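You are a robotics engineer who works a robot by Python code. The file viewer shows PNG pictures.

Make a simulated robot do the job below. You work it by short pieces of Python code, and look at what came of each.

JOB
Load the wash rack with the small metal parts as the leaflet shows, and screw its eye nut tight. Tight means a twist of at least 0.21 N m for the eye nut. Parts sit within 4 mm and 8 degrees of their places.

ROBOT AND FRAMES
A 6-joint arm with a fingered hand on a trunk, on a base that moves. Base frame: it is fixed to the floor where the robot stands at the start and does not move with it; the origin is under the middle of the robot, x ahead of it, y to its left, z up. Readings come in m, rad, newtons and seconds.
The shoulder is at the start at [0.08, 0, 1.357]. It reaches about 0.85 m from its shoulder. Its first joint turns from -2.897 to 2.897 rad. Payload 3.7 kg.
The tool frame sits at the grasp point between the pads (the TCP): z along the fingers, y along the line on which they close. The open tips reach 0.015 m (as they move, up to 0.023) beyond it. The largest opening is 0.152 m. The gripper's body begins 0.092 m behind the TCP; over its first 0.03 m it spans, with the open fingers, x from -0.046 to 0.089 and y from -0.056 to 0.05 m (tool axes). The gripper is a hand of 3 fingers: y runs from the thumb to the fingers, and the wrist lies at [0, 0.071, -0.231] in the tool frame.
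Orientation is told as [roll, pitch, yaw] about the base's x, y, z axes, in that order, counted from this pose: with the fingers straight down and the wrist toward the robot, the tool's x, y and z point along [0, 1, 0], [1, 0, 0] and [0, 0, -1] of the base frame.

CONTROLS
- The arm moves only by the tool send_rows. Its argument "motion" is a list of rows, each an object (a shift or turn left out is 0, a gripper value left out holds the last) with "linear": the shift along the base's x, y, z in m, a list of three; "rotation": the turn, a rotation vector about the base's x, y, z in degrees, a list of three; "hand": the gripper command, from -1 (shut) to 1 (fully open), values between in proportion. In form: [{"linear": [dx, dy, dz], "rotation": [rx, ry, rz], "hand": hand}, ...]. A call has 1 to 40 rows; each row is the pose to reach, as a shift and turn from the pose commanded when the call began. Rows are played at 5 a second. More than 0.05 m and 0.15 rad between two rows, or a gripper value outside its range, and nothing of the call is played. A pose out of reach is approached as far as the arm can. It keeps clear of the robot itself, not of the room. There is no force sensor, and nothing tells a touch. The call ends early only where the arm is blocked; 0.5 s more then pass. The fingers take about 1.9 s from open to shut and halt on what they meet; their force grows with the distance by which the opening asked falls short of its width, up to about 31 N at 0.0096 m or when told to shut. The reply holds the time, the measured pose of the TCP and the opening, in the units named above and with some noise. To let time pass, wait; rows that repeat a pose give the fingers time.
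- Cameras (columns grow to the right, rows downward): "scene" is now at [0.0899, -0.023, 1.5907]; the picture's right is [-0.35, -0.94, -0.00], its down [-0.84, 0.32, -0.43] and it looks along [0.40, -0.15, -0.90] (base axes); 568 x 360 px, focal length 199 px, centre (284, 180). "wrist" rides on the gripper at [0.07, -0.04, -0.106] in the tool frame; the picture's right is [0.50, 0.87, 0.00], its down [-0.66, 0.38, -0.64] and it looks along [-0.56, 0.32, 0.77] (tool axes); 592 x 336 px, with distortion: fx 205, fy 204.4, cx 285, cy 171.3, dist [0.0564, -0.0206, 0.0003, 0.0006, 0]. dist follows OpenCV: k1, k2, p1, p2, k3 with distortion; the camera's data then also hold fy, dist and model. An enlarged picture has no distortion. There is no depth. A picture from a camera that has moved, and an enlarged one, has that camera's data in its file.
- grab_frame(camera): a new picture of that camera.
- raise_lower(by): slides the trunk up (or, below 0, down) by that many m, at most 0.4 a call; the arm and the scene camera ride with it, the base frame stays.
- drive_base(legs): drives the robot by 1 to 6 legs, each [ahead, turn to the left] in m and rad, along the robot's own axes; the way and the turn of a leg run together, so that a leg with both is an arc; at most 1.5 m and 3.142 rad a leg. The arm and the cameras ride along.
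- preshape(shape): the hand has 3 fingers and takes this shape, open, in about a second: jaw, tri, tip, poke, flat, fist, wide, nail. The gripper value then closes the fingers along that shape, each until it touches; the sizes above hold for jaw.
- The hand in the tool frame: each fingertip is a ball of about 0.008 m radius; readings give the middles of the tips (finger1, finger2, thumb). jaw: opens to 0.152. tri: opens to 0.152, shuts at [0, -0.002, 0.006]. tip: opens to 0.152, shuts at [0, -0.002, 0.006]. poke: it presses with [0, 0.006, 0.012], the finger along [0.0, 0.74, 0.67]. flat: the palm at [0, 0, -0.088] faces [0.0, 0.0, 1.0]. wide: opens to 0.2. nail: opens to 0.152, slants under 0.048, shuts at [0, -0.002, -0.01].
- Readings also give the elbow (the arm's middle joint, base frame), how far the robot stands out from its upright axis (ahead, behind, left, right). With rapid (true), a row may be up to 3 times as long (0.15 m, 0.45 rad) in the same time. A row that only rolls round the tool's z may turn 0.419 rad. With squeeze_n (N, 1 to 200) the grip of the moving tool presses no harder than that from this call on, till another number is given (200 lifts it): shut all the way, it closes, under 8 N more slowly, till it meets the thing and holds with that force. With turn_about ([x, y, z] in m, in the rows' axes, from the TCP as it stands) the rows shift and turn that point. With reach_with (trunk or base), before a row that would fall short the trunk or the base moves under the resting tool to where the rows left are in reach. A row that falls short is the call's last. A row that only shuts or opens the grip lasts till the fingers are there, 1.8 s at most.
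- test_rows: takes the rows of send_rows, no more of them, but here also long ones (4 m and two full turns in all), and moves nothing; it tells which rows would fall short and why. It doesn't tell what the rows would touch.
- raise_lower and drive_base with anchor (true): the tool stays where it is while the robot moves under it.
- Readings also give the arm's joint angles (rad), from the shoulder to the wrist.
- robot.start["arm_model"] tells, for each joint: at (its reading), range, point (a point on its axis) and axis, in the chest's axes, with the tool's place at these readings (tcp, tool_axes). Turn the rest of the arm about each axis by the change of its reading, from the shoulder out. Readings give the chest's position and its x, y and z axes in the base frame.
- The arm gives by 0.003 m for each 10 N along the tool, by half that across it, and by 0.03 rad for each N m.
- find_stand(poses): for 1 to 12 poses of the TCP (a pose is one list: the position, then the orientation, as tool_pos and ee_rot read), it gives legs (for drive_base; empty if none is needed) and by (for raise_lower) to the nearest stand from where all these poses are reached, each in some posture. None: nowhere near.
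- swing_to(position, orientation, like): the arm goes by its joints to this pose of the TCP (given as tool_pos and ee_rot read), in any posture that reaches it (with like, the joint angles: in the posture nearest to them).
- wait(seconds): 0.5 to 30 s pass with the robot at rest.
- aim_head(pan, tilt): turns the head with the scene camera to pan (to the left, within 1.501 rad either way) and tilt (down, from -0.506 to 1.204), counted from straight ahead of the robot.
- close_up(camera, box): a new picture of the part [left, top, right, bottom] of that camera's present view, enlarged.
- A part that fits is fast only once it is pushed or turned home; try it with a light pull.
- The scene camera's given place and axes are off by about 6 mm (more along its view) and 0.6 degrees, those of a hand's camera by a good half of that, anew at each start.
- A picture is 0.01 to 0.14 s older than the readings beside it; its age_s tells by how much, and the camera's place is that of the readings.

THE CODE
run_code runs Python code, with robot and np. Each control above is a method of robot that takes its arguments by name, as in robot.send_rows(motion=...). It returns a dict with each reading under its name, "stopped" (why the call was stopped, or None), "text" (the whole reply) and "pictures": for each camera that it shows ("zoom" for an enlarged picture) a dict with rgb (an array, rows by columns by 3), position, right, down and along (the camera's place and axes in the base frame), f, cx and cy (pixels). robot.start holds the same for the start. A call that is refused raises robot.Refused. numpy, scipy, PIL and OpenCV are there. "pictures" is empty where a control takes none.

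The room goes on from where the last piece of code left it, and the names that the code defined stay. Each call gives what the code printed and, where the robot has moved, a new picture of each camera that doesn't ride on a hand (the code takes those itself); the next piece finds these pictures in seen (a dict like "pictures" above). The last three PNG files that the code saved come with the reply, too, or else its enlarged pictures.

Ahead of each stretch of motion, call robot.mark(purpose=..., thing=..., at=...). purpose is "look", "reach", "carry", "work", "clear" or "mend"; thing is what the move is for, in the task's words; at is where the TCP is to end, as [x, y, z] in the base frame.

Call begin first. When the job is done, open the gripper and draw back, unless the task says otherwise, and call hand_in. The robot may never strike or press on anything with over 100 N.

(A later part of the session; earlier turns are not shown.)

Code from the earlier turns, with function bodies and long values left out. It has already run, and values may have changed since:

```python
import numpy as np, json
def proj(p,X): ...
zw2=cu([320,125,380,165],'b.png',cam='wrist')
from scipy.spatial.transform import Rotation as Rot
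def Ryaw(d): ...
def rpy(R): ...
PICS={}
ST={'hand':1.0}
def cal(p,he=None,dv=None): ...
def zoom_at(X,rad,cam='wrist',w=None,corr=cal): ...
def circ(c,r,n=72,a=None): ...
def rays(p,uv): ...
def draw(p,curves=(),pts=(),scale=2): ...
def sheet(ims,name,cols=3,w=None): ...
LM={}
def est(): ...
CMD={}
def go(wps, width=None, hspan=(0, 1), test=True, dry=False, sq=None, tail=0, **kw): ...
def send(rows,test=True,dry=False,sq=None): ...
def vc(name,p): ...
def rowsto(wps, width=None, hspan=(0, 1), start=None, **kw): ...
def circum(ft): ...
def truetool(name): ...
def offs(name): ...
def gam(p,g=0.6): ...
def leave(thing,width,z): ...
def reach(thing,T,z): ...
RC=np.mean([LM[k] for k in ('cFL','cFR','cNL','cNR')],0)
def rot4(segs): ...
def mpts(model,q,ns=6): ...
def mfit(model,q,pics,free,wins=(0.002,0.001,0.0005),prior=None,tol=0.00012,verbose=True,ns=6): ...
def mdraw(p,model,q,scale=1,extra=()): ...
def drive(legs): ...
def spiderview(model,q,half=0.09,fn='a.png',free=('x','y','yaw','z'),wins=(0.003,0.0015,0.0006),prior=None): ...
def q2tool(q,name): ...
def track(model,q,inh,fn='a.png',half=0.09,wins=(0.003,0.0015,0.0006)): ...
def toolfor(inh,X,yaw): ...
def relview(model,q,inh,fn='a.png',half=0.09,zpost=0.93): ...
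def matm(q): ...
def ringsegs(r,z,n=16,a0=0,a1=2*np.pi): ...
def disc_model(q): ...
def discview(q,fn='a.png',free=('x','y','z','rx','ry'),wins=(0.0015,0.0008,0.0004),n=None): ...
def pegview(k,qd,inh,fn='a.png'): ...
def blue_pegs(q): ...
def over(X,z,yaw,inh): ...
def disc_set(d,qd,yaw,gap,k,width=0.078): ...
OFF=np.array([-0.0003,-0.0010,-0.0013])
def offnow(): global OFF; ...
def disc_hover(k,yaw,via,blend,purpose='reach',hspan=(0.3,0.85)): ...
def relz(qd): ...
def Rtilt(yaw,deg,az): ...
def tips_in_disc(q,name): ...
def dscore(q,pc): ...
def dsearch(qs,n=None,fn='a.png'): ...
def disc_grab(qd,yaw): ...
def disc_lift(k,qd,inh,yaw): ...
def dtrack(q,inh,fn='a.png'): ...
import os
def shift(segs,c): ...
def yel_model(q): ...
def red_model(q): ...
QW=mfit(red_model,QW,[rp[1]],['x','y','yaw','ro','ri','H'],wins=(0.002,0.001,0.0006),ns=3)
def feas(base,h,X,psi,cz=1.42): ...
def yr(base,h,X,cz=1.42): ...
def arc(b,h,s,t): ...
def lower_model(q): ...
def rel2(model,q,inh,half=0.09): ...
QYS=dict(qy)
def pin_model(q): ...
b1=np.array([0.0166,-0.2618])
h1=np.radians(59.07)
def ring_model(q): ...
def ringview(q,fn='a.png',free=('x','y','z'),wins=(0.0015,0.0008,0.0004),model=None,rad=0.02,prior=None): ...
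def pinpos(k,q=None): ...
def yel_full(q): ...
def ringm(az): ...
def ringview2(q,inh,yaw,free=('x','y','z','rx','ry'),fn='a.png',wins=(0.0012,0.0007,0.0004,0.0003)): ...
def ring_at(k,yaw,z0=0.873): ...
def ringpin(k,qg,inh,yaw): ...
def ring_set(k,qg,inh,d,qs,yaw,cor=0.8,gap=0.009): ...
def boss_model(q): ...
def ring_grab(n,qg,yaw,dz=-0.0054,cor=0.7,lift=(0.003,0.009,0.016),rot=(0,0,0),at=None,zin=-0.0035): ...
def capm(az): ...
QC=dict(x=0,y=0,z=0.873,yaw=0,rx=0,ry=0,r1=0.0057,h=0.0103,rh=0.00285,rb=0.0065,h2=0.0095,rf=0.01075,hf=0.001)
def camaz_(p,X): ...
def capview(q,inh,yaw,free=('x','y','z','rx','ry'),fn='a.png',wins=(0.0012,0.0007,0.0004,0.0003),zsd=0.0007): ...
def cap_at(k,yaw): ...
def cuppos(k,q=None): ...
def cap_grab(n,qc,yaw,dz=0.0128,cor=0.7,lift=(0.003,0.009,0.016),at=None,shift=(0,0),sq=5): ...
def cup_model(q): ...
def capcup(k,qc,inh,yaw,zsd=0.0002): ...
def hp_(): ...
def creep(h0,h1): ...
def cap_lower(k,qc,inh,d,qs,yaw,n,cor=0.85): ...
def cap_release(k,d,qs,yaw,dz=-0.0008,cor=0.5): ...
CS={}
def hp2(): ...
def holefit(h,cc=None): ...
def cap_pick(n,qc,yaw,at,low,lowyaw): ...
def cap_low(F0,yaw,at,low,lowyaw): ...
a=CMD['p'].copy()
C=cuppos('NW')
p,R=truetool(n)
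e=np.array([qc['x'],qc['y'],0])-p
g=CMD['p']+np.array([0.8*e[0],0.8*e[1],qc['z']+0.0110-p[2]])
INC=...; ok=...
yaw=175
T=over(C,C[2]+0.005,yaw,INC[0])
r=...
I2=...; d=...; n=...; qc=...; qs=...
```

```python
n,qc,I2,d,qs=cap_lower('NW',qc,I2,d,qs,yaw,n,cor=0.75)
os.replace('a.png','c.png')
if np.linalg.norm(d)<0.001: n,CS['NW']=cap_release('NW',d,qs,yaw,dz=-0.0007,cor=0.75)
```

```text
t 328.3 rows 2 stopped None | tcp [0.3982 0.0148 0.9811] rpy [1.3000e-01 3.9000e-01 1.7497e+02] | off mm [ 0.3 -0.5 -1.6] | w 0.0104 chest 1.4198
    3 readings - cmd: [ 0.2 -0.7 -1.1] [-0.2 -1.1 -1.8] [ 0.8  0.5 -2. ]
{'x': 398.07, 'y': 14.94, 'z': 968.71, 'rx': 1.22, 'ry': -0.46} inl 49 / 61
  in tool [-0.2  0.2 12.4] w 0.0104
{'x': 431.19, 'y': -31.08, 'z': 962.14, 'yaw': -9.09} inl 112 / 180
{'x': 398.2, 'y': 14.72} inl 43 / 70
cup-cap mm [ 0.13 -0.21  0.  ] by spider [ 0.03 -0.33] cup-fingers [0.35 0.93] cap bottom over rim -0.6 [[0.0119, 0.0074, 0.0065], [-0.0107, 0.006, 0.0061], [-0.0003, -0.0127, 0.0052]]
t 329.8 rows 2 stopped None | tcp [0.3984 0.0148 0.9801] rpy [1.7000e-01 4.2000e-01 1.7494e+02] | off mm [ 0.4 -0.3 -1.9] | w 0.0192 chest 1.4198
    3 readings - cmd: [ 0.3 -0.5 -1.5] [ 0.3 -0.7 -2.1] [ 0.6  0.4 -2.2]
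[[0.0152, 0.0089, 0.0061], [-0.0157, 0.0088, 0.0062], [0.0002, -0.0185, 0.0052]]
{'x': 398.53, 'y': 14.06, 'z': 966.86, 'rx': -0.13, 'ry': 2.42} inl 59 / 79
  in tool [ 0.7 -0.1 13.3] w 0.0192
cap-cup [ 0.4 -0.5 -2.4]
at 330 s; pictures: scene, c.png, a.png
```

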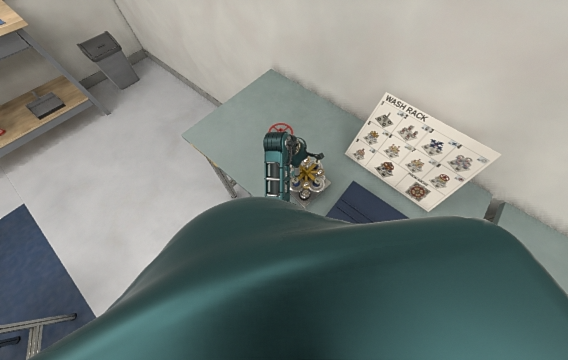

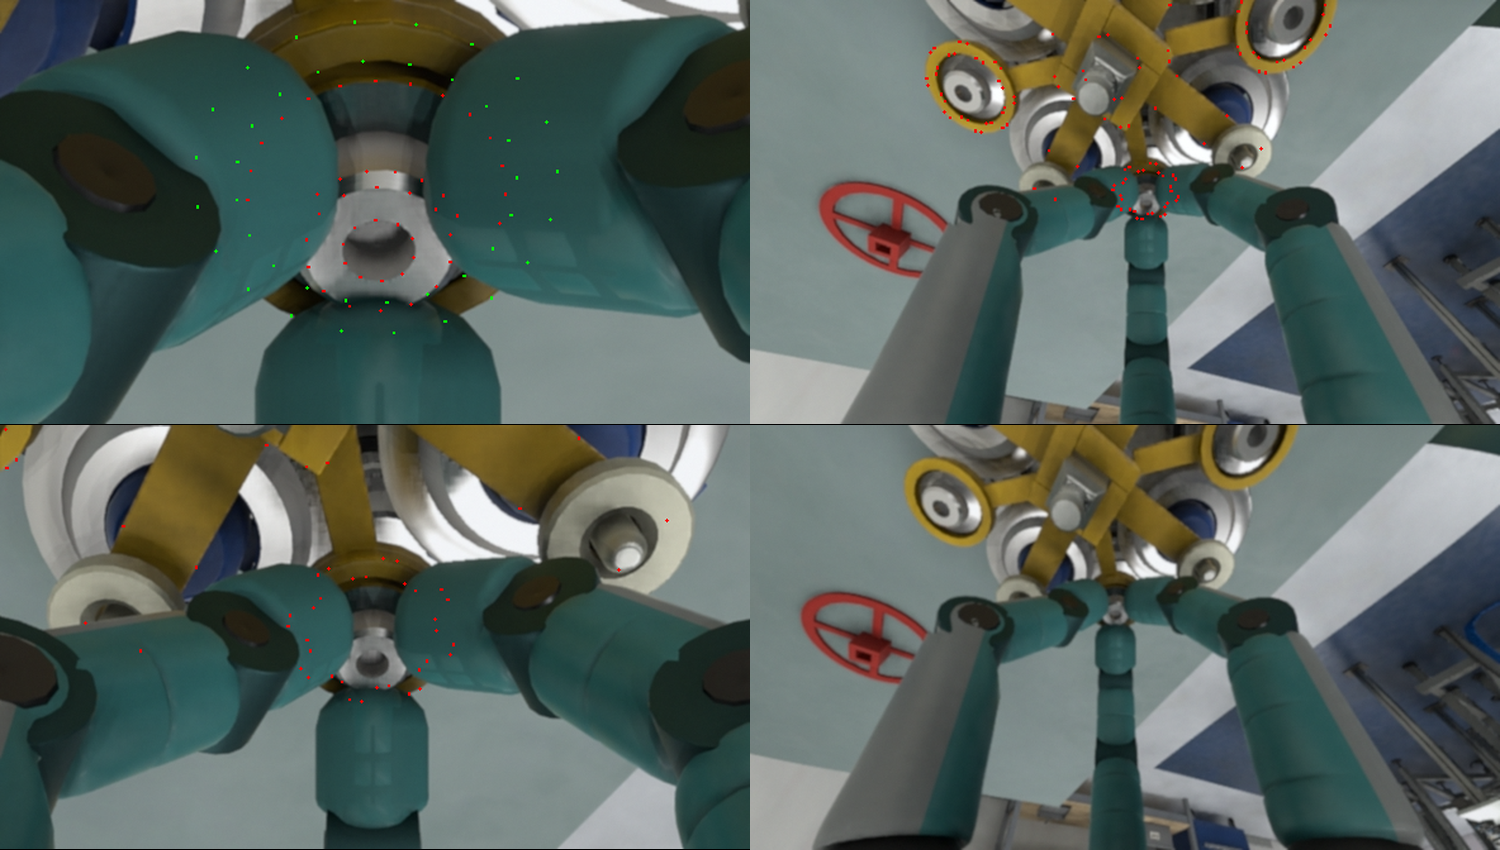

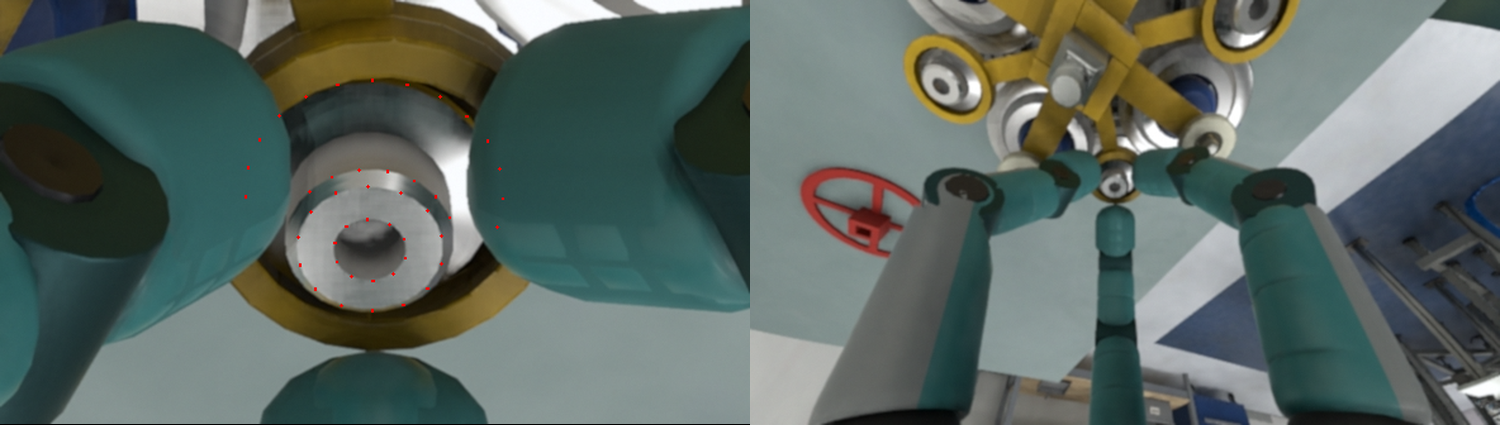

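```python
nNW=n
def bossm(az):
    a=np.radians(az)
    def m(q):
        aa=a-q['yaw']
        return ringsegs(q['r1'],q['h'],18)+ringsegs(q['rh'],q['h'],12)+ringsegs(q['rb'],q['h2'],7,aa-0.9,aa+1.2)+ringsegs(q['rb'],q['h3'],7,aa-0.9,aa+1.2)
    return m
# calibrate on the flat cap seen at cap1's first hover
fl=[k for k in PICS if 'part' in PICS[k] and np.linalg.norm(truetool(k)[0]-[0.537,-0.237,0.9007])<0.002][0]
pf=vc(fl,PICS[fl]['part']);QB_=dict(QC);QB_.update(x=0.53776,y=-0.23745,z=0.873,h3=0.0031)
QB_=mfit(bossm(278),QB_,[pf],['x','y','r1','rh','h2','h3'],wins=(0.0005,0.0003),ns=2,tol=0.00005,prior={k:(QB_[k],0.0005) for k in('r1','rh','h2','h3')})
V=PICS[nNW];ims=[draw(pf,[mpts(bossm(278),QB_,1)[0]],scale=1)]
for k in ('NW','NE','SW'):
    C=cuppos(k);V['c'+k]=zoom_at(C,0.018,w=V['full']);pc=vc(nNW,V['c'+k]);az=camaz_(pc,C)
    qq=mfit(cup_model,dict(x=C[0],y=C[1],z=0.9692,yaw=0,ro=QYS['ro'],ri=QYS['ri']),[pc],['x','y'],wins=(0.0012,0.0006,0.0004),ns=2)
    q0=dict(QB_);q0.update(x=qq['x'],y=qq['y'],z=0.9655)
    q=mfit(bossm(az),q0,[pc],['x','y'],wins=(0.0012,0.0006),ns=2,verbose=False)
    q=mfit(bossm(az),q,[pc],['x','y','rx','ry'],wins=(0.0005,0.0003),ns=2,tol=0.00005)
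    print(k,'az',round(az),'cap-cup',((np.array([q['x']-qq['x'],q['y']-qq['y']]))*1000).round(2))
    ims.append(draw(gam(pc,0.7),[mpts(bossm(az),q,1)[0],mpts(cup_model,qq,1)[0]],scale=1))
sheet(ims,'a.png',cols=2,w=900)
```

```text
{'x': 537.77, 'y': -237.46, 'r1': 5.86, 'rh': 2.71, 'h2': 8.86, 'h3': 3.03} inl 75 / 92
{'x': 397.87, 'y': 14.18} inl 35 / 47
{'x': 398.7, 'y': 14.84, 'rx': 0.07, 'ry': -0.24} inl 72 / 88
NW az -63 cap-cup [0.83 0.66]
{'x': 476.95, 'y': 2.61} inl 74 / 76
{'x': 477.05, 'y': 2.16, 'rx': 1.4, 'ry': -1.28} inl 65 / 88
NE az -133 cap-cup [ 0.1  -0.44]
{'x': 386.07, 'y': -64.69} inl 44 / 44
{'x': 386.04, 'y': -65.15, 'rx': -0.36, 'ry': 0.72} inl 47 / 57
SW az 20 cap-cup [-0.03 -0.46]
at 330 s; pictures: a.png
```

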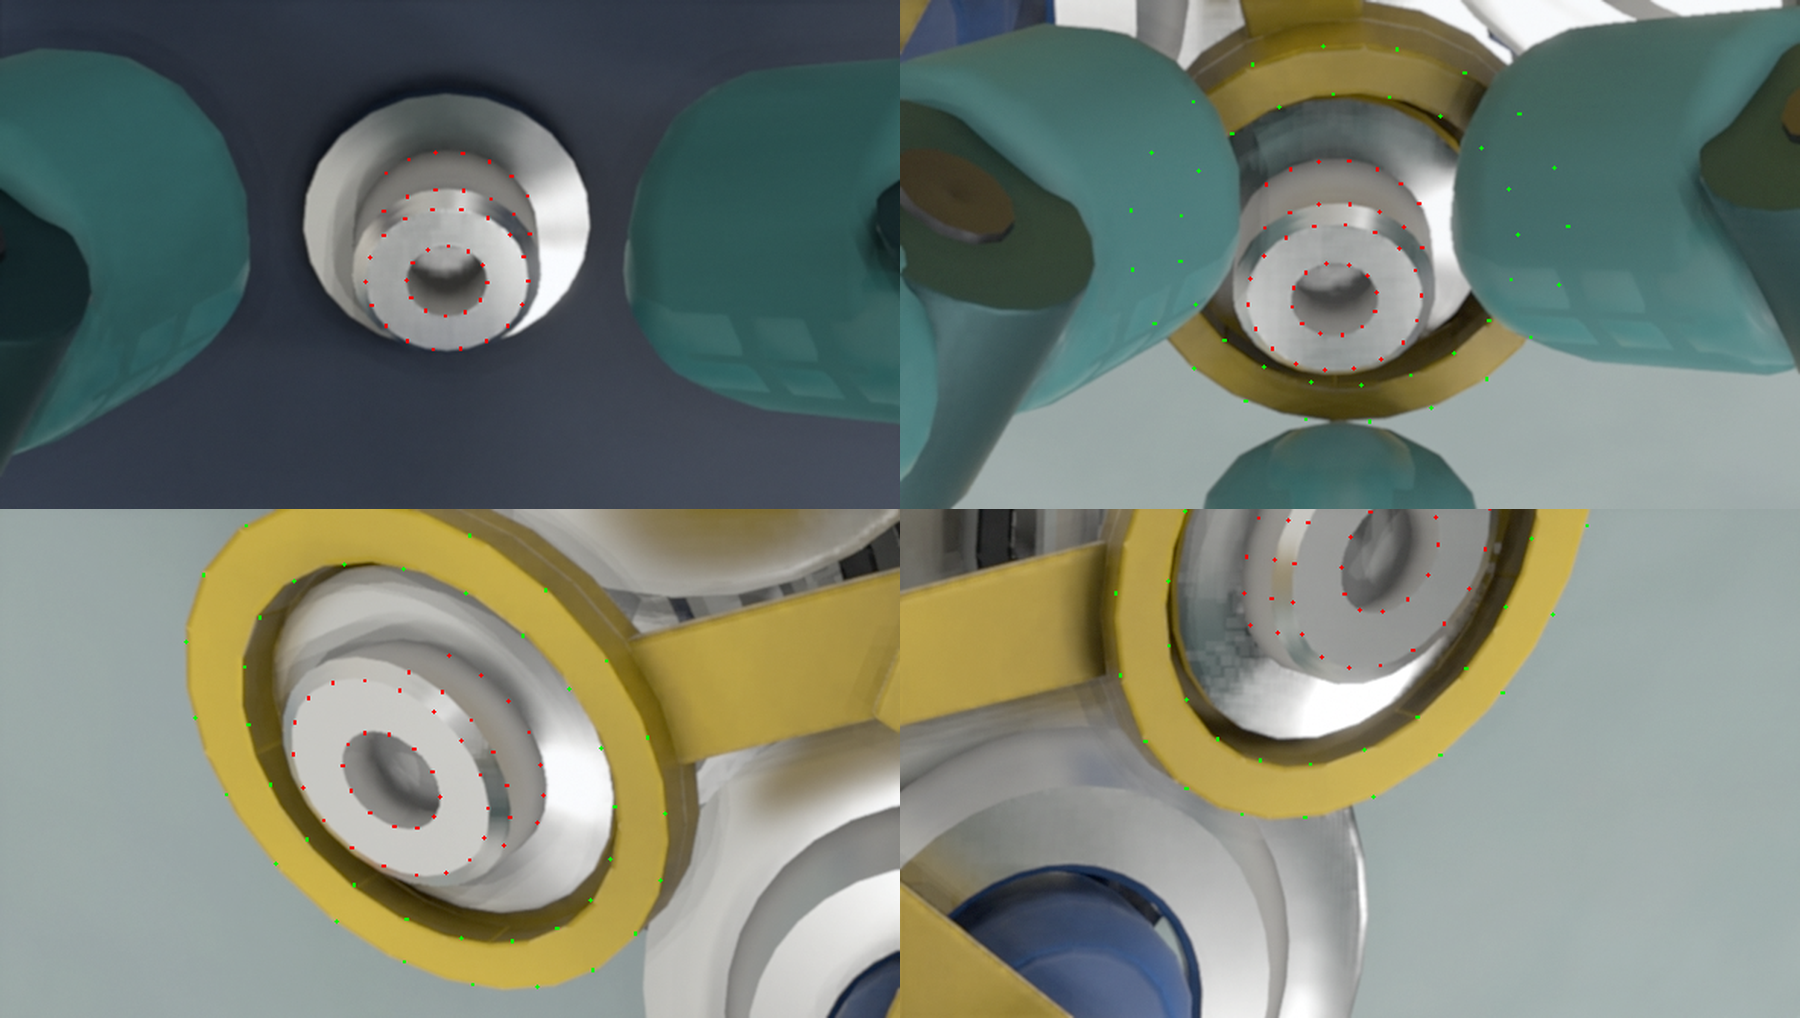

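```python
for s in (0.11,0.12,0.13,0.14,0.15):
    b,h=arc(b1,h1,s,0);print(s,b.round(3),yr(b,h,(0.5924,0.2243,0.879)),yr(b,h,(0.5924,0.2243,0.92)),yr(b,h,(0.443,-0.033,1.06)),yr(b,h,(0.443,-0.033,1.0)))
for cz in (1.42,1.45,1.475):
    print(cz,[(r,yr((0,0),0,(0.08+r,0,1.025),cz)) for r in (0.40,0.44,0.48,0.52,0.55,0.58,0.61)])
V1=PICS['V1'];sheet([V1['nut']['rgb'],zw2['rgb']],'a.png',cols=2,w=900)
```

```text
0.11 [ 0.073 -0.167] (177, 207) (156, 207) (150, 177) (126, 180)
0.12 [ 0.078 -0.159] (168, 207) (147, 207) (150, 177) (123, 180)
0.13 [ 0.083 -0.15 ] (159, 207) (141, 204) (150, 174) (123, 177)
0.14 [ 0.089 -0.142] (150, 204) (132, 204) (153, 174) (123, 177)
0.15 [ 0.094 -0.133] (144, 204) (123, 204) (153, 171) (123, 174)
1.42 [(0.4, (111, 168)), (0.44, (105, 168)), (0.48, (93, 168)), (0.52, (81, 168)), (0.55, (66, 171)), (0.58, (90, 171)), (0.61, (114, 171))]
1.45 [(0.4, (102, 168)), (0.44, (96, 168)), (0.48, (87, 168)), (0.52, (66, 171)), (0.55, (72, 171)), (0.58, (99, 171)), (0.61, (123, 171))]
1.475 [(0.4, (96, 171)), (0.44, (90, 171)), (0.48, (78, 171)), (0.52, (60, 171)), (0.55, (81, 171)), (0.58, (105, 171)), (0.61, (132, 171))]
at 330 s; pictures: a.png
```

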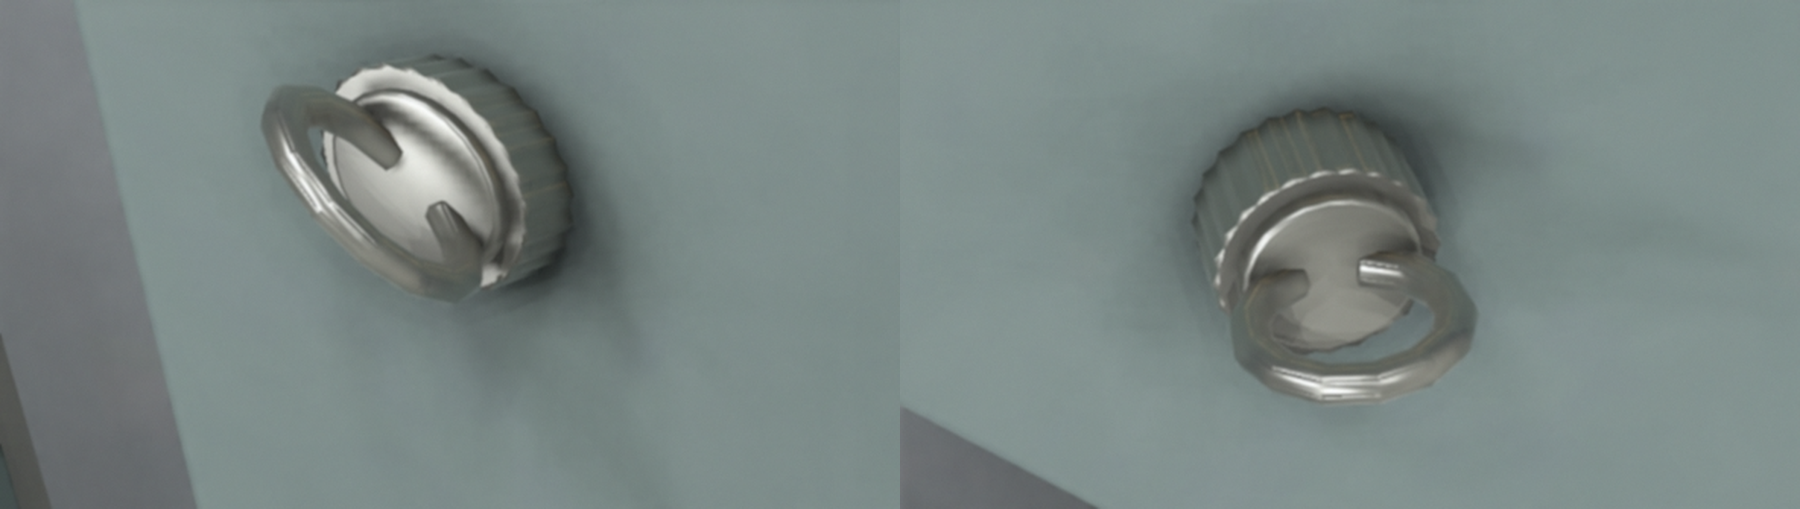

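```python
QW.update(rx=0,ry=0)
offnow();yaw=172.9
a=CMD['p'].copy();T=over([QW['x'],QW['y']],0.915,yaw,np.array([0,0.0105,0]))
pre=T-0.125*np.array([np.cos(h1),np.sin(h1),0])
reach('red wheel',T,0.881)
r=go([((a[0],a[1]+0.001,1.012),175),((0.48,0.085,1.0),174),(pre,yaw)],width=0.04,hspan=(0.25,0.7),blend=[0.012,0.035],vmax=1,vstart=0.25,vend=0.25)
if r:
    drive([[0.125,0.0]]);offnow()
    n,qw=spiderview(red_model,QW,free=('x','y','yaw'),wins=(0.004,0.002,0.0008),half=0.075)
    p,R=truetool(n);print(p,rpy(R),R.T@(np.array([qw['x'],qw['y'],qw['z']])-p))
```

```text
t 332.0 rows 8 stopped None | tcp [0.529  0.1186 0.9144] rpy [4.0000e-02 2.6000e-01 1.7308e+02] | off mm [ 1.2  0.4 -2.2] | w 0.0393 chest 1.4198
    3 readings - cmd: [ 1.2  0.3 -2.4] [ 1.3 -0.3 -2.4] [ 1.2  1.1 -1.9]
t 333.4 stopped None base [ 0.0828 -0.1537  0.    ] 59.06 cmd [0.5934 0.2259 0.9166] [  0.     0.   172.88] est [0.5929 0.224  0.9158] [-9.0000e-02  4.7000e-01  1.7309e+02]
{'x': 581.83, 'y': 225.57, 'yaw': -7.19} inl 284 / 351
V138
[0.59287682 0.22403586 0.91577149] [-9.23299859e-02  4.66629065e-01  1.73091818e+02] [-0.00011632  0.01156624  0.05087923]
at 333 s; pictures: scene, a.png
```

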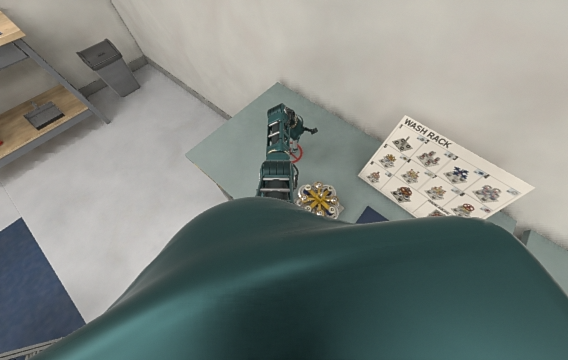

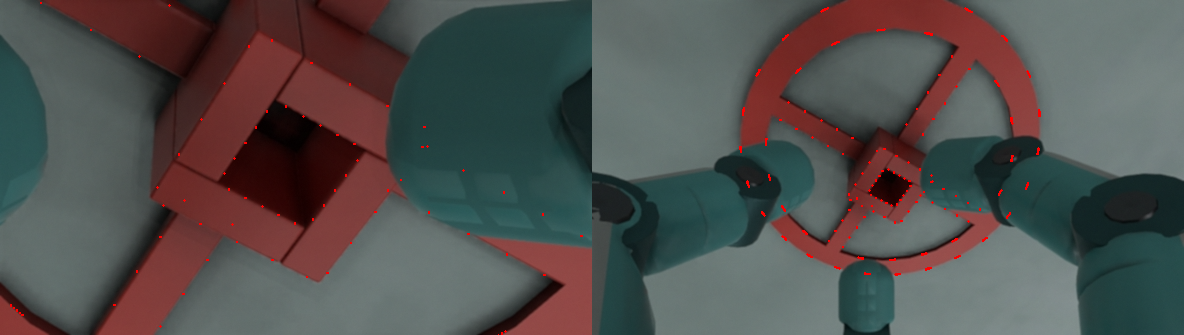

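```python
V=PICS[n];pp=[vc(n,V[k]) for k in ('hub','all')]
qw=mfit(red_model,qw,pp,['x','y','yaw','H','a','b','t','w'],wins=(0.001,0.0005),ns=5,prior={'t':(0.003,0.0004)})
off=offs(n);yaw=float(np.degrees(qw['yaw'])+180-0.2)
Tt=np.array([qw['x'],qw['y'],0.8648+qw['t']+0.0117+0.001])-Ryaw(yaw)@np.array([0,0.0103,0])
g=Tt-off;print(Tt,g-CMD['p'])
r=send(rowsto([(g+[0,0,0.018],yaw),(g,yaw)],blend=0.008,vmax=0.35,vend=0.1))
if r:
    send([{'linear':[0,0,0],'rotation':[0,0,0],'hand':-1.0}],sq=11,test=False);print(ST['last']['fingertips'])
    n,qw2=spiderview(red_model,qw,free=('x','y','yaw','z','rx','ry'),wins=(0.003,0.0015,0.0006),fn='b.png',half=0.075);INW=q2tool(qw2,n);print((INW[0]*1000).round(1),INW[1][:,2].round(3))
    robot.mark(purpose='carry',thing='red wheel',at=[0.442,-0.033,1.006])
    send([{'linear':[0,0,z],'rotation':[0,0,0]} for z in (0.004,0.011,0.019)])
    n,qw2,INW=track(red_model,qw2,INW,half=0.075);print(ST['last']['fingertips'])
```

```text
{'x': 581.78, 'y': 225.63, 'yaw': -7.2, 'H': 19.94, 'a': 12.82, 'b': 6.63, 't': 2.85, 'w': 3.87} inl 250 / 292
[0.59199359 0.22430025 0.88034948] [-0.00088324  0.00026439 -0.035422  ]
t 334.2 rows 3 stopped None | tcp [0.594  0.2274 0.8793] rpy [1.4000e-01 3.8000e-01 1.7314e+02] | off mm [ 1.5  1.2 -1.9] | w 0.0396 chest 1.4196
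    3 readings - cmd: [ 1.1  0.3 -1.6] [ 2.   1.5 -2.2] [ 1.4  1.9 -1.8]
t 336.1 rows 1 stopped None | tcp [0.5935 0.2268 0.8782] rpy [9.0000e-02 4.2000e-01 1.7311e+02] | off mm [ 0.9  0.6 -3. ] | w 0.016 chest 1.4195
    3 readings - cmd: [ 1.7  0.3 -3.4] [ 0.6  0.8 -2.3] [ 0.6  0.8 -3.4]
[[0.0199, 0.0102, 0.0063], [-0.0184, 0.0107, 0.0061], [0.0004, -0.0066, 0.0056]]
{'x': 580.9, 'y': 227.13, 'yaw': -7.22, 'z': 864.91, 'rx': 0.1, 'ry': -0.14} inl 309 / 346
V139
[ 1.1 12.6 13.2] [ 0.004 -0.005 -1.   ]
t 337.2 rows 3 stopped None | tcp [0.5936 0.2278 0.898 ] rpy [4.0000e-02 4.3000e-01 1.7313e+02] | off mm [ 1.1  1.6 -2.2] | w 0.0161 chest 1.4195
    3 readings - cmd: [ 1.5  0.7 -1.8] [ 0.8  2.3 -2.7] [ 0.9  1.9 -2.2]
{'x': 581.17, 'y': 228.05, 'yaw': -7.11, 'z': 884.3, 'rx': -0.45, 'ry': -5.27} inl 302 / 372
V140
  in tool: bottom [ 1.19 12.47 13.57] grip level [ 1.23 13.14  5.66] axis [ 0.004  0.085 -0.996] t 337.2
[[0.0199, 0.0102, 0.0063], [-0.0184, 0.0107, 0.0061], [-0.0004, -0.0057, 0.0049]]
at 337 s; pictures: scene, b.png, a.png
```

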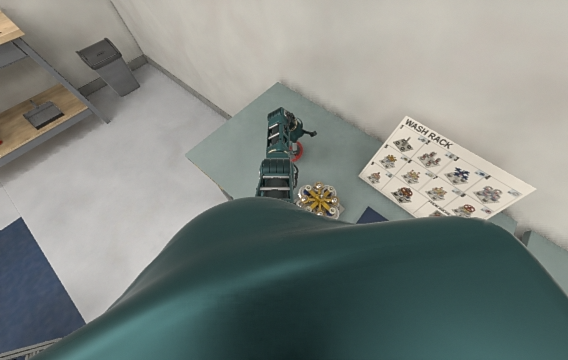

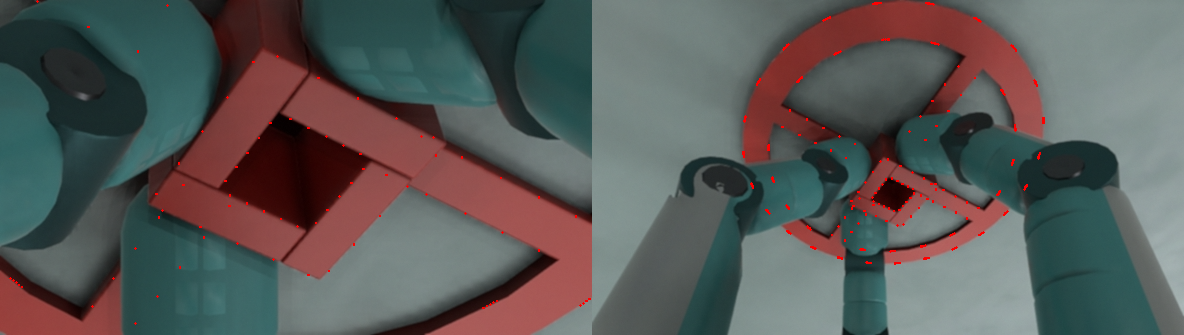

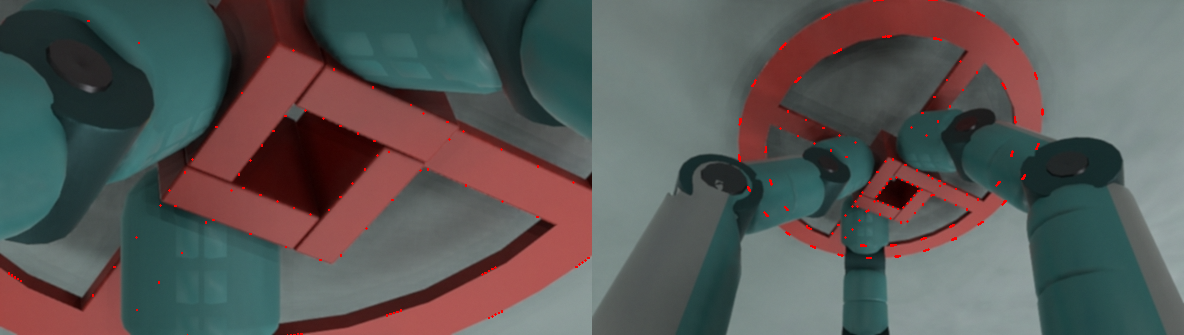

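```python
offnow();qw=qw2
Pt,Rt=toolfor(INW,[0.4313,-0.0310,1.034],np.radians(-8.7));g=Pt-OFF
print(g,rpy(Rt))
mid=np.array([0.535,0.125,g[2]+0.01]);Rm=Rot.from_rotvec(0.7*Rot.from_matrix(Rt@CMD['R'].T).as_rotvec()).as_matrix()@CMD['R']
rows=rowsto([(mid,Rm),(g+[0,0,0.007],Rt),(g,Rt)],blend=[0.04,0.01],vmax=0.75,vend=0.15)
for r_ in rows: print((CMD['p']+r_['linear']).round(3),end=' ')
def rel3(model,q,inh):
    n,q2,i2=track(model,q,inh,wins=(0.003,0.0015,0.0006),half=0.075);V=PICS[n]
    V['yel']=zoom_at([0.431,-0.031,0.97],0.07,w=V['full']);V['post']=zoom_at([0.431,-0.031,0.99],0.03,w=V['full'])
    pb=[vc(n,V['post']),vc(n,V['yel'])]
    qs=mfit(yel_post,QYS,pb,['x','y','yaw'],wins=(0.0015,0.0008,0.0004),ns=5,prior={'yaw':(QYS['yaw'],0.01)})
    sheet([mdraw(pb[0],yel_post,qs),mdraw(pb[1],yel_post,qs),mdraw(vc(n,V['hub']),model,q2),mdraw(vc(n,V['all']),model,q2)],'a.png',cols=2,w=750)
    d=np.array([qs['x']-q2['x'],qs['y']-q2['y'],0]);print('yellow-part',(d*1000).round(2),'map',((np.array(RC[:2])-[q2['x'],q2['y']])*1000).round(2));return n,q2,i2,d
def yel_post(q):
    H=q['H'];return yel_model(q)+rot4([((0.0128,0.0128,0.008),(0.0128,0.0128,H-0.002)),((0.006,0.006,H+0.002),(0.006,0.006,0.042))])
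r=send(rows)
if r: n,qw,INW,d=rel3(red_model,qw,INW)
```

```text
[ 0.44461034 -0.03056148  1.04836401] [  0.21956711  -4.85246285 171.55008113]
[0.588 0.218 0.913] [0.579 0.203 0.936] [0.57  0.186 0.963] [0.56  0.168 0.991] [0.55  0.151 1.018] [0.539 0.132 1.043] [0.524 0.105 1.056] [0.507 0.076 1.057] [0.49  0.047 1.057] [0.473 0.018 1.056] [ 0.456 -0.011  1.056] [ 0.446 -0.028  1.054] [ 0.445 -0.031  1.048] t 340.2 rows 13 stopped None | tcp [ 0.4449 -0.0291  1.0445] rpy [  0.28  -4.49 171.88] | off mm [ 0.3  1.5 -3.8] | w 0.016 chest 1.4195
    3 readings - cmd: [ 1.1  0.7 -3.7] [-0.3  2.1 -4.2] [ 0.2  1.7 -3.7]
{'x': 431.11, 'y': -28.21, 'yaw': -8.27, 'z': 1032.04, 'rx': 0.47, 'ry': 1.2} inl 283 / 366
V141
  in tool: bottom [ 1.   12.77 13.54] grip level [ 1.08 13.22  5.61] axis [ 0.01   0.056 -0.998] t 340.2
{'x': 431.62, 'y': -31.51, 'yaw': -8.57} inl 224 / 409
yellow-part [ 0.51 -3.3   0.  ] map [ 0.82 -3.32]
at 340 s; pictures: scene, a.png
```

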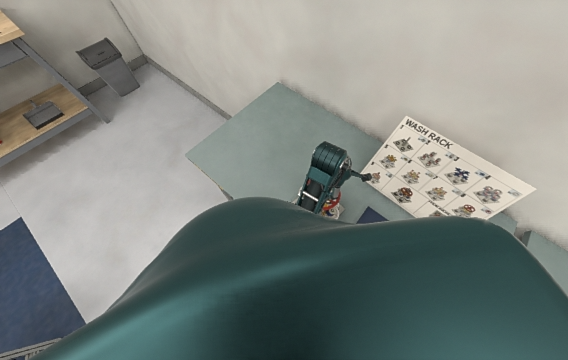

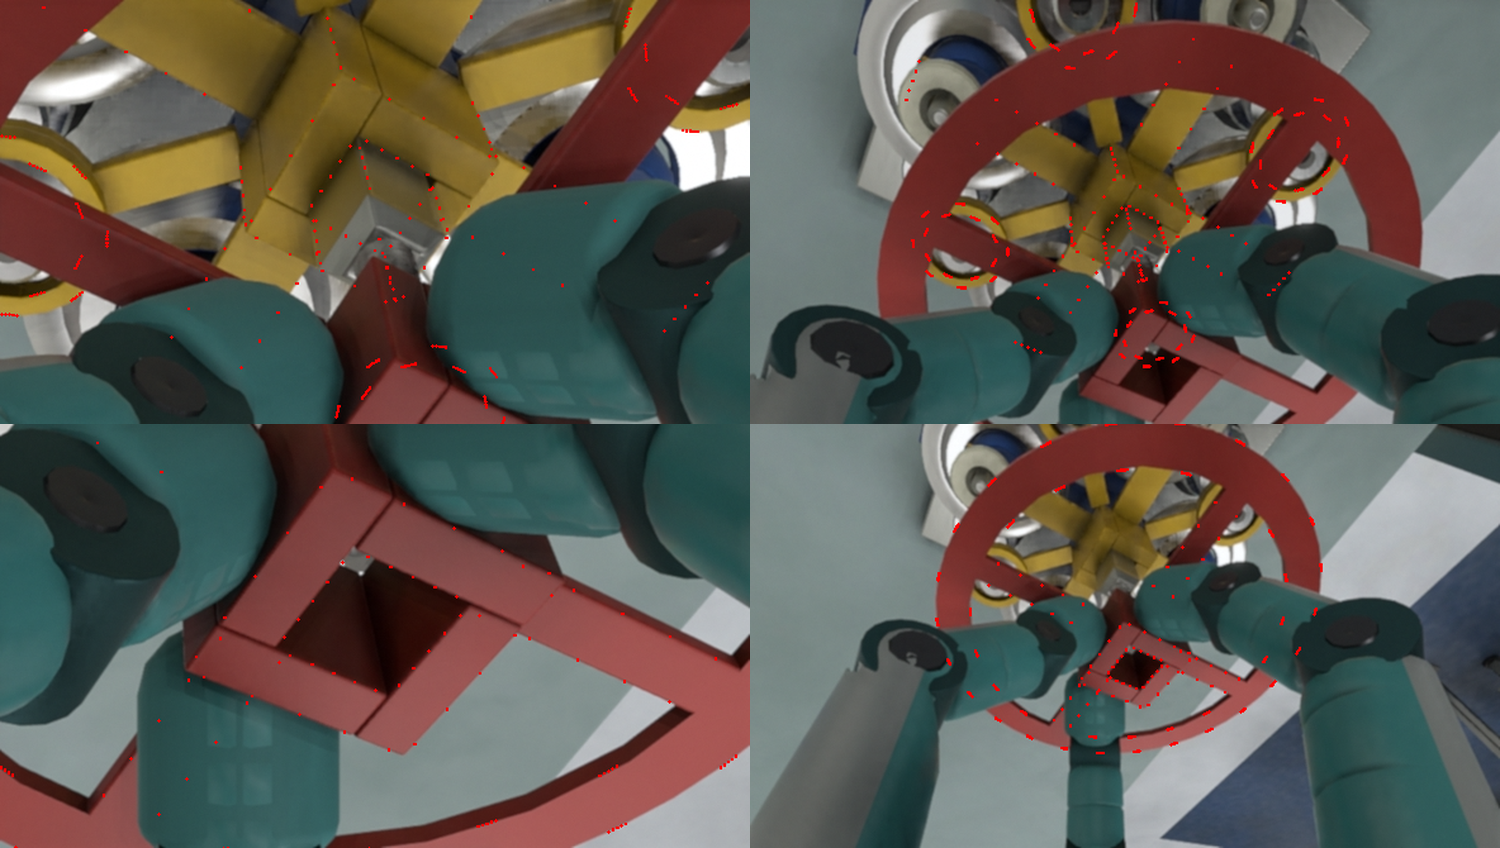

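```python
Q=Rot.from_euler('xyz',[-0.003,-0.014,-0.004]).as_matrix();p,R=truetool(n)
X=np.array([qw['x'],qw['y'],qw['z']]);sh=(X-p)-Q@(X-p)
g=CMD['p']+sh+np.array([0.0003,-0.0030,0]);Rn=Q@CMD['R']
r=send(rowsto([(g+[0,0,-0.004],Rn),(g+[0,0,1.0125-qw['z']],Rn)],vmax=0.17,vstart=0.12,vend=0.08,blend=0.002))
if r: n,qw,INW,d=rel3(red_model,qw,INW)
```

```text
t 341.5 rows 4 stopped None | tcp [ 0.4452 -0.0319  1.0272] rpy [  0.26  -3.8  171.39] | off mm [ 0.5  1.7 -1.8] | w 0.0157 chest 1.42
    3 readings - cmd: [-0.2  1.3 -1.3] [ 1.1  1.9 -2. ] [ 0.6  1.8 -2.1]
{'x': 431.58, 'y': -30.92, 'yaw': -8.79, 'z': 1014.59, 'rx': 0.43, 'ry': 0.7} inl 277 / 365
V142
  in tool: bottom [ 0.99 12.77 13.53] grip level [ 1.07 13.2   5.6 ] axis [ 0.01   0.053 -0.999] t 341.5
{'x': 431.06, 'y': -30.74, 'yaw': -8.53} inl 153 / 310
yellow-part [-0.52  0.18  0.  ] map [ 0.35 -0.61]
at 341 s; pictures: scene, a.png
```

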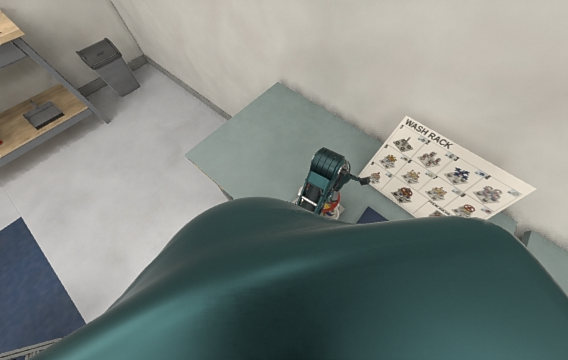

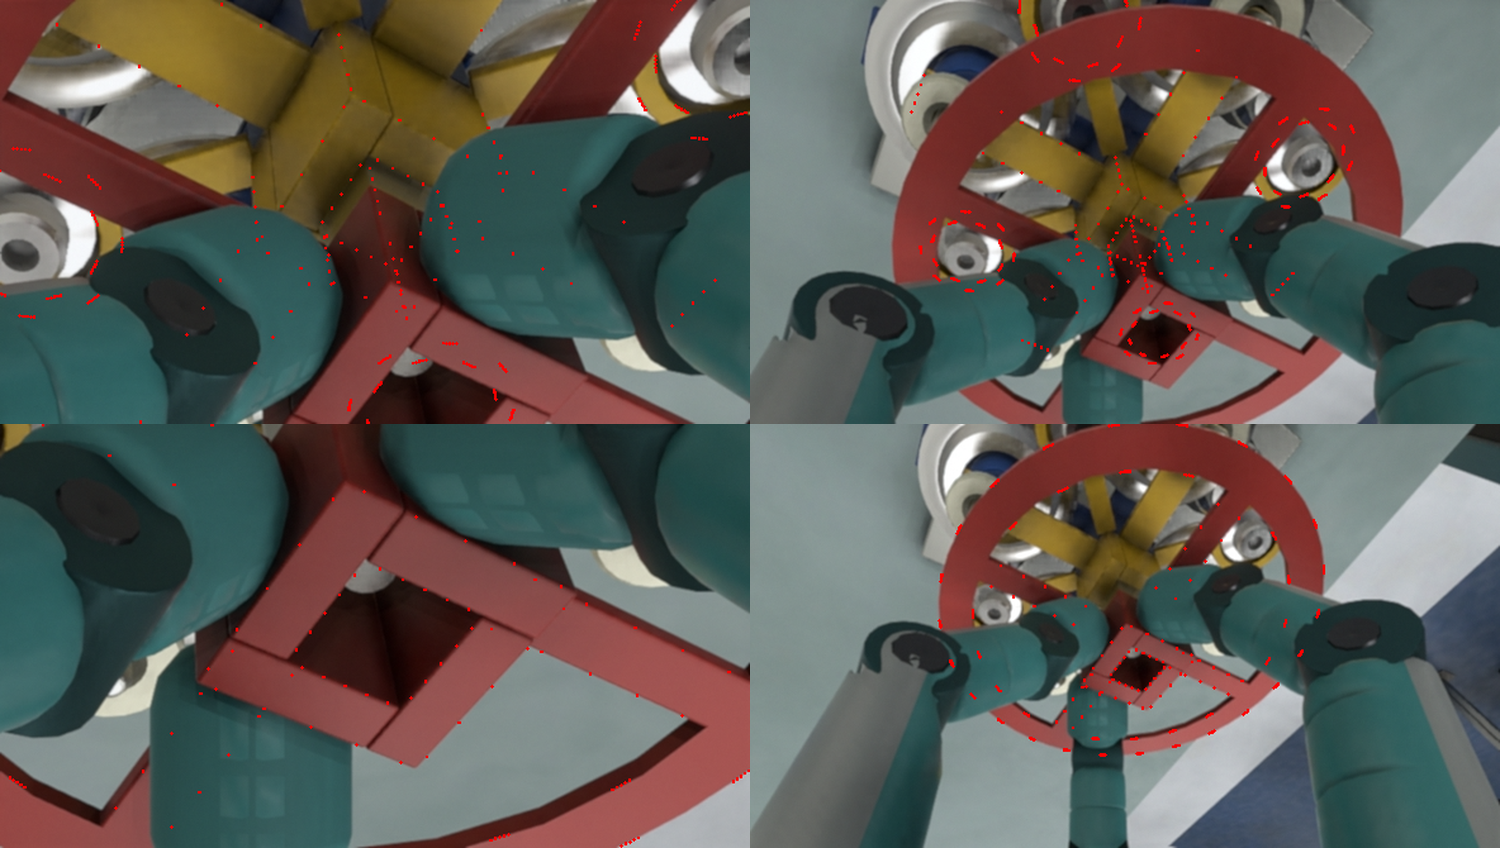

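```python
g=CMD['p']+[-0.0001,-0.0002,0.9903-qw['z']]
send(rowsto([(g,CMD['R'])],vmax=0.11,vstart=0.1,vend=0.06))
n,qw,INW=track(red_model,qw,INW,fn='b.png',half=0.075)
if abs(qw['z']-0.9905)<0.002:
    leave('red wheel',0.042,1.05)
    n,qw=spiderview(red_model,qw,free=('x','y','yaw','z','rx','ry'),wins=(0.002,0.001,0.0005),half=0.075);print(ST['last']['fingertips'])
```

```text
t 343.2 rows 6 stopped None | tcp [ 0.4452 -0.033   1.0036] rpy [  0.25  -3.73 171.39] | off mm [ 0.5  0.8 -1.1] | w 0.0152 chest 1.4201
    3 readings - cmd: [ 1.  -1.2 -0.3] [ 0.8  2.1 -2.1] [-0.2  1.5 -0.9]
{'x': 431.43, 'y': -31.89, 'yaw': -8.66, 'z': 991.11, 'rx': 0.35, 'ry': 1.51} inl 248 / 363
V143
  in tool: bottom [ 0.92 12.9  13.36] grip level [ 0.97 13.2   5.42] axis [ 0.006  0.038 -0.999] t 343.2
t 344.7 rows 1 stopped None | tcp [ 0.4443 -0.0338  1.0047] rpy [  0.28  -3.72 171.32] | off mm [-0.3 -0.   0. ] | w 0.0546 chest 1.4194
    3 readings - cmd: [ 0.9 -0.3  0.3] [-0.1 -0.9  0.6] [-1.6  1.2 -0.9]
{'x': 431.76, 'y': -31.72, 'yaw': -8.78, 'z': 991.23, 'rx': -0.49, 'ry': 1.41} inl 148 / 340
V144
[[0.0299, 0.0172, 0.0059], [-0.0302, 0.0178, 0.0067], [-0.0001, -0.0347, 0.0063]]
at 345 s; pictures: scene, b.png, a.png
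```

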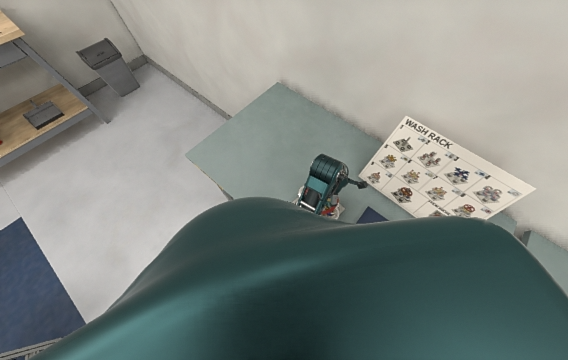

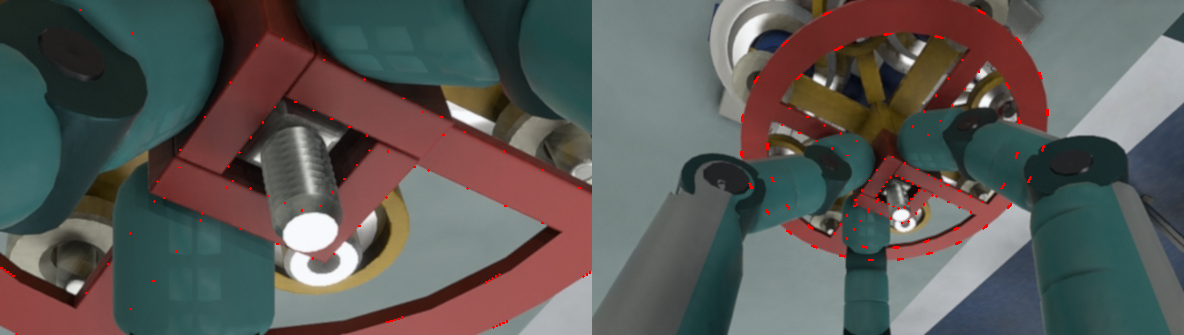

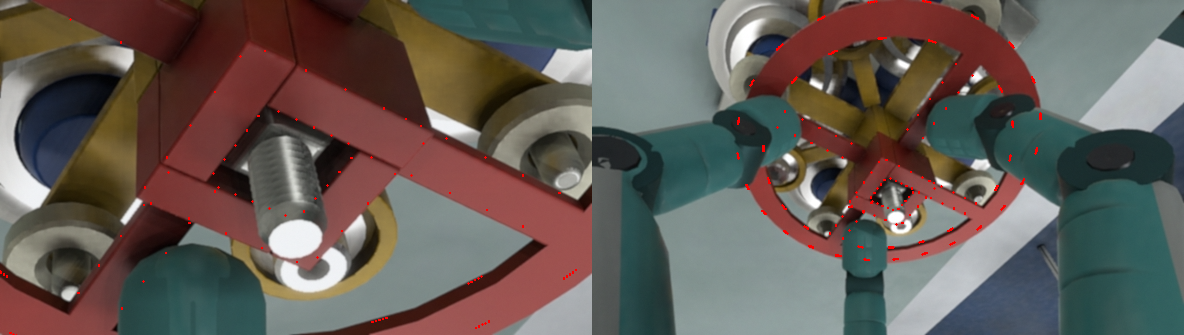

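```python
n,qw=spiderview(red_model,qw,free=('x','y','yaw','z','rx','ry'),wins=(0.003,0.0015,0.0006),half=0.075,fn='b.png')
V=PICS[n];nW=n;V['stud']=zoom_at([0.4316,-0.0318,1.016],0.011,w=V['full']);pc=vc(n,V['stud'])
def stud_model(q): return ringsegs(q['r'],0,16)
qs_=mfit(stud_model,dict(x=0.4316,y=-0.0318,z=1.0228,yaw=0,r=0.003),[pc],['x','y','r'],wins=(0.0015,0.0007,0.0004),ns=2,prior={'r':(0.003,0.0003)})
az=np.radians(camaz_(pc,np.array([0.4316,-0.0318,1.0])));u=np.array([np.cos(az),np.sin(az),0])
line=np.array([[qs_['x'],qs_['y'],1.0228-0.001*k] for k in range(1,15)])+0.004*u
draw(pc,[mpts(stud_model,qs_,1)[0],line],scale=2).save('a.png')
print(robot.start.keys())
```

```text
{'x': 431.5, 'y': -31.56, 'yaw': -8.73, 'z': 991.8, 'rx': 0.57, 'ry': 2.84} inl 259 / 367
V145
{'x': 431.91, 'y': -30.68, 'r': 2.76} inl 33 / 33
dict_keys(['stopped', 'text', 'time_s', 'tool_pos', 'ee_rot', 'gripper_width', 'shape', 'fingertips', 'joint angles', 'elbow', 'trunk travel left (down, up)', 'robot x, y, heading', 'stands out', 'chest position', 'chest axes', 'head pan, tilt', 'pictures', 'arm_model'])
at 345 s; pictures: b.png, a.png
```

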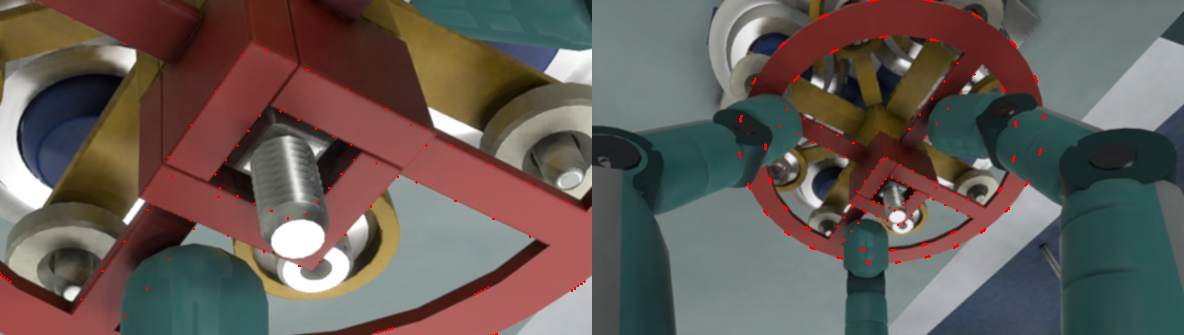

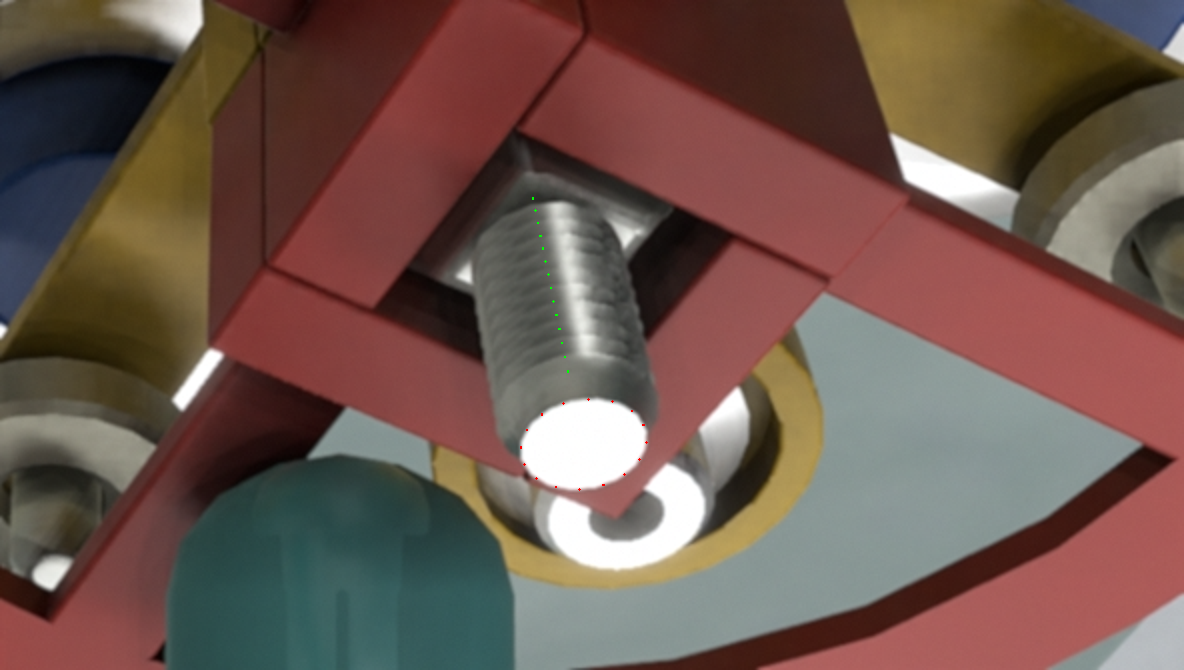

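```python
Xf=np.array([-0.22,-0.62,0.05]);cand=[]
for k,v in PICS.items():
    p=v['full'];dv=Xf-np.array(p['position']);c=dv@np.array(p['along'])/np.linalg.norm(dv)
    u_,v_=proj(p,Xf)[0]
    if c>0.45 and 0<u_<592 and 0<v_<336: cand.append((round(c,2),k,int(u_),int(v_)))
print(sorted(cand)[::-1][:12])
ims=[]
for c,k,u_,v_ in sorted(cand)[::-1][:6]:
    p=PICS[k]['full'];ims.append(draw(p,[circ([-0.064,-0.399,0.0],0.31,120),circ([-0.025,-0.331,0.0],0.31,60)],scale=1))
if ims: sheet(ims,'a.png',cols=3)
pa=vc('V1',PICS['V1']['nut']);pb_=cal(zw2);s=592/900
def tri2(ps,uvs):
    A=np.zeros((3,3));b=np.zeros(3)
    for p,uv in zip(ps,uvs):
        d=rays(p,np.array([uv],float))[0];d/=np.linalg.norm(d);M=np.eye(3)-np.outer(d,d);A+=M;b+=M@np.array(p['position'])
    return np.linalg.solve(A,b)
print(pa['position'],pb_['position'])
print('dome centre',tri2([pa,pb_],[(415*s,182*s),((1335-900)*s,272*s)]))
print('eye top',tri2([pa,pb_],[(335*s,222*s),((1360-900)*s,385*s)]))
```

```text
[(np.float64(0.67), 'V41', 492, 59), (np.float64(0.65), 'V52', 494, 33), (np.float64(0.64), 'V53', 496, 34), (np.float64(0.59), 'V5', 532, 14), (np.float64(0.59), 'V123', 527, 6), (np.float64(0.59), 'V121', 525, 7), (np.float64(0.59), 'V118', 526, 5), (np.float64(0.58), 'V6', 539, 13), (np.float64(0.58), 'V122', 528, 6), (np.float64(0.51), 'V40', 583, 4)]
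[ 0.229001   -0.45073494  1.22696473] [ 0.1199577  -0.51741577  1.1760499 ]
dome centre [ 0.30682958 -0.63096849  0.88437029]
eye top [ 0.3113097  -0.63630648  0.89946837]
at 345 s; pictures: a.png
```

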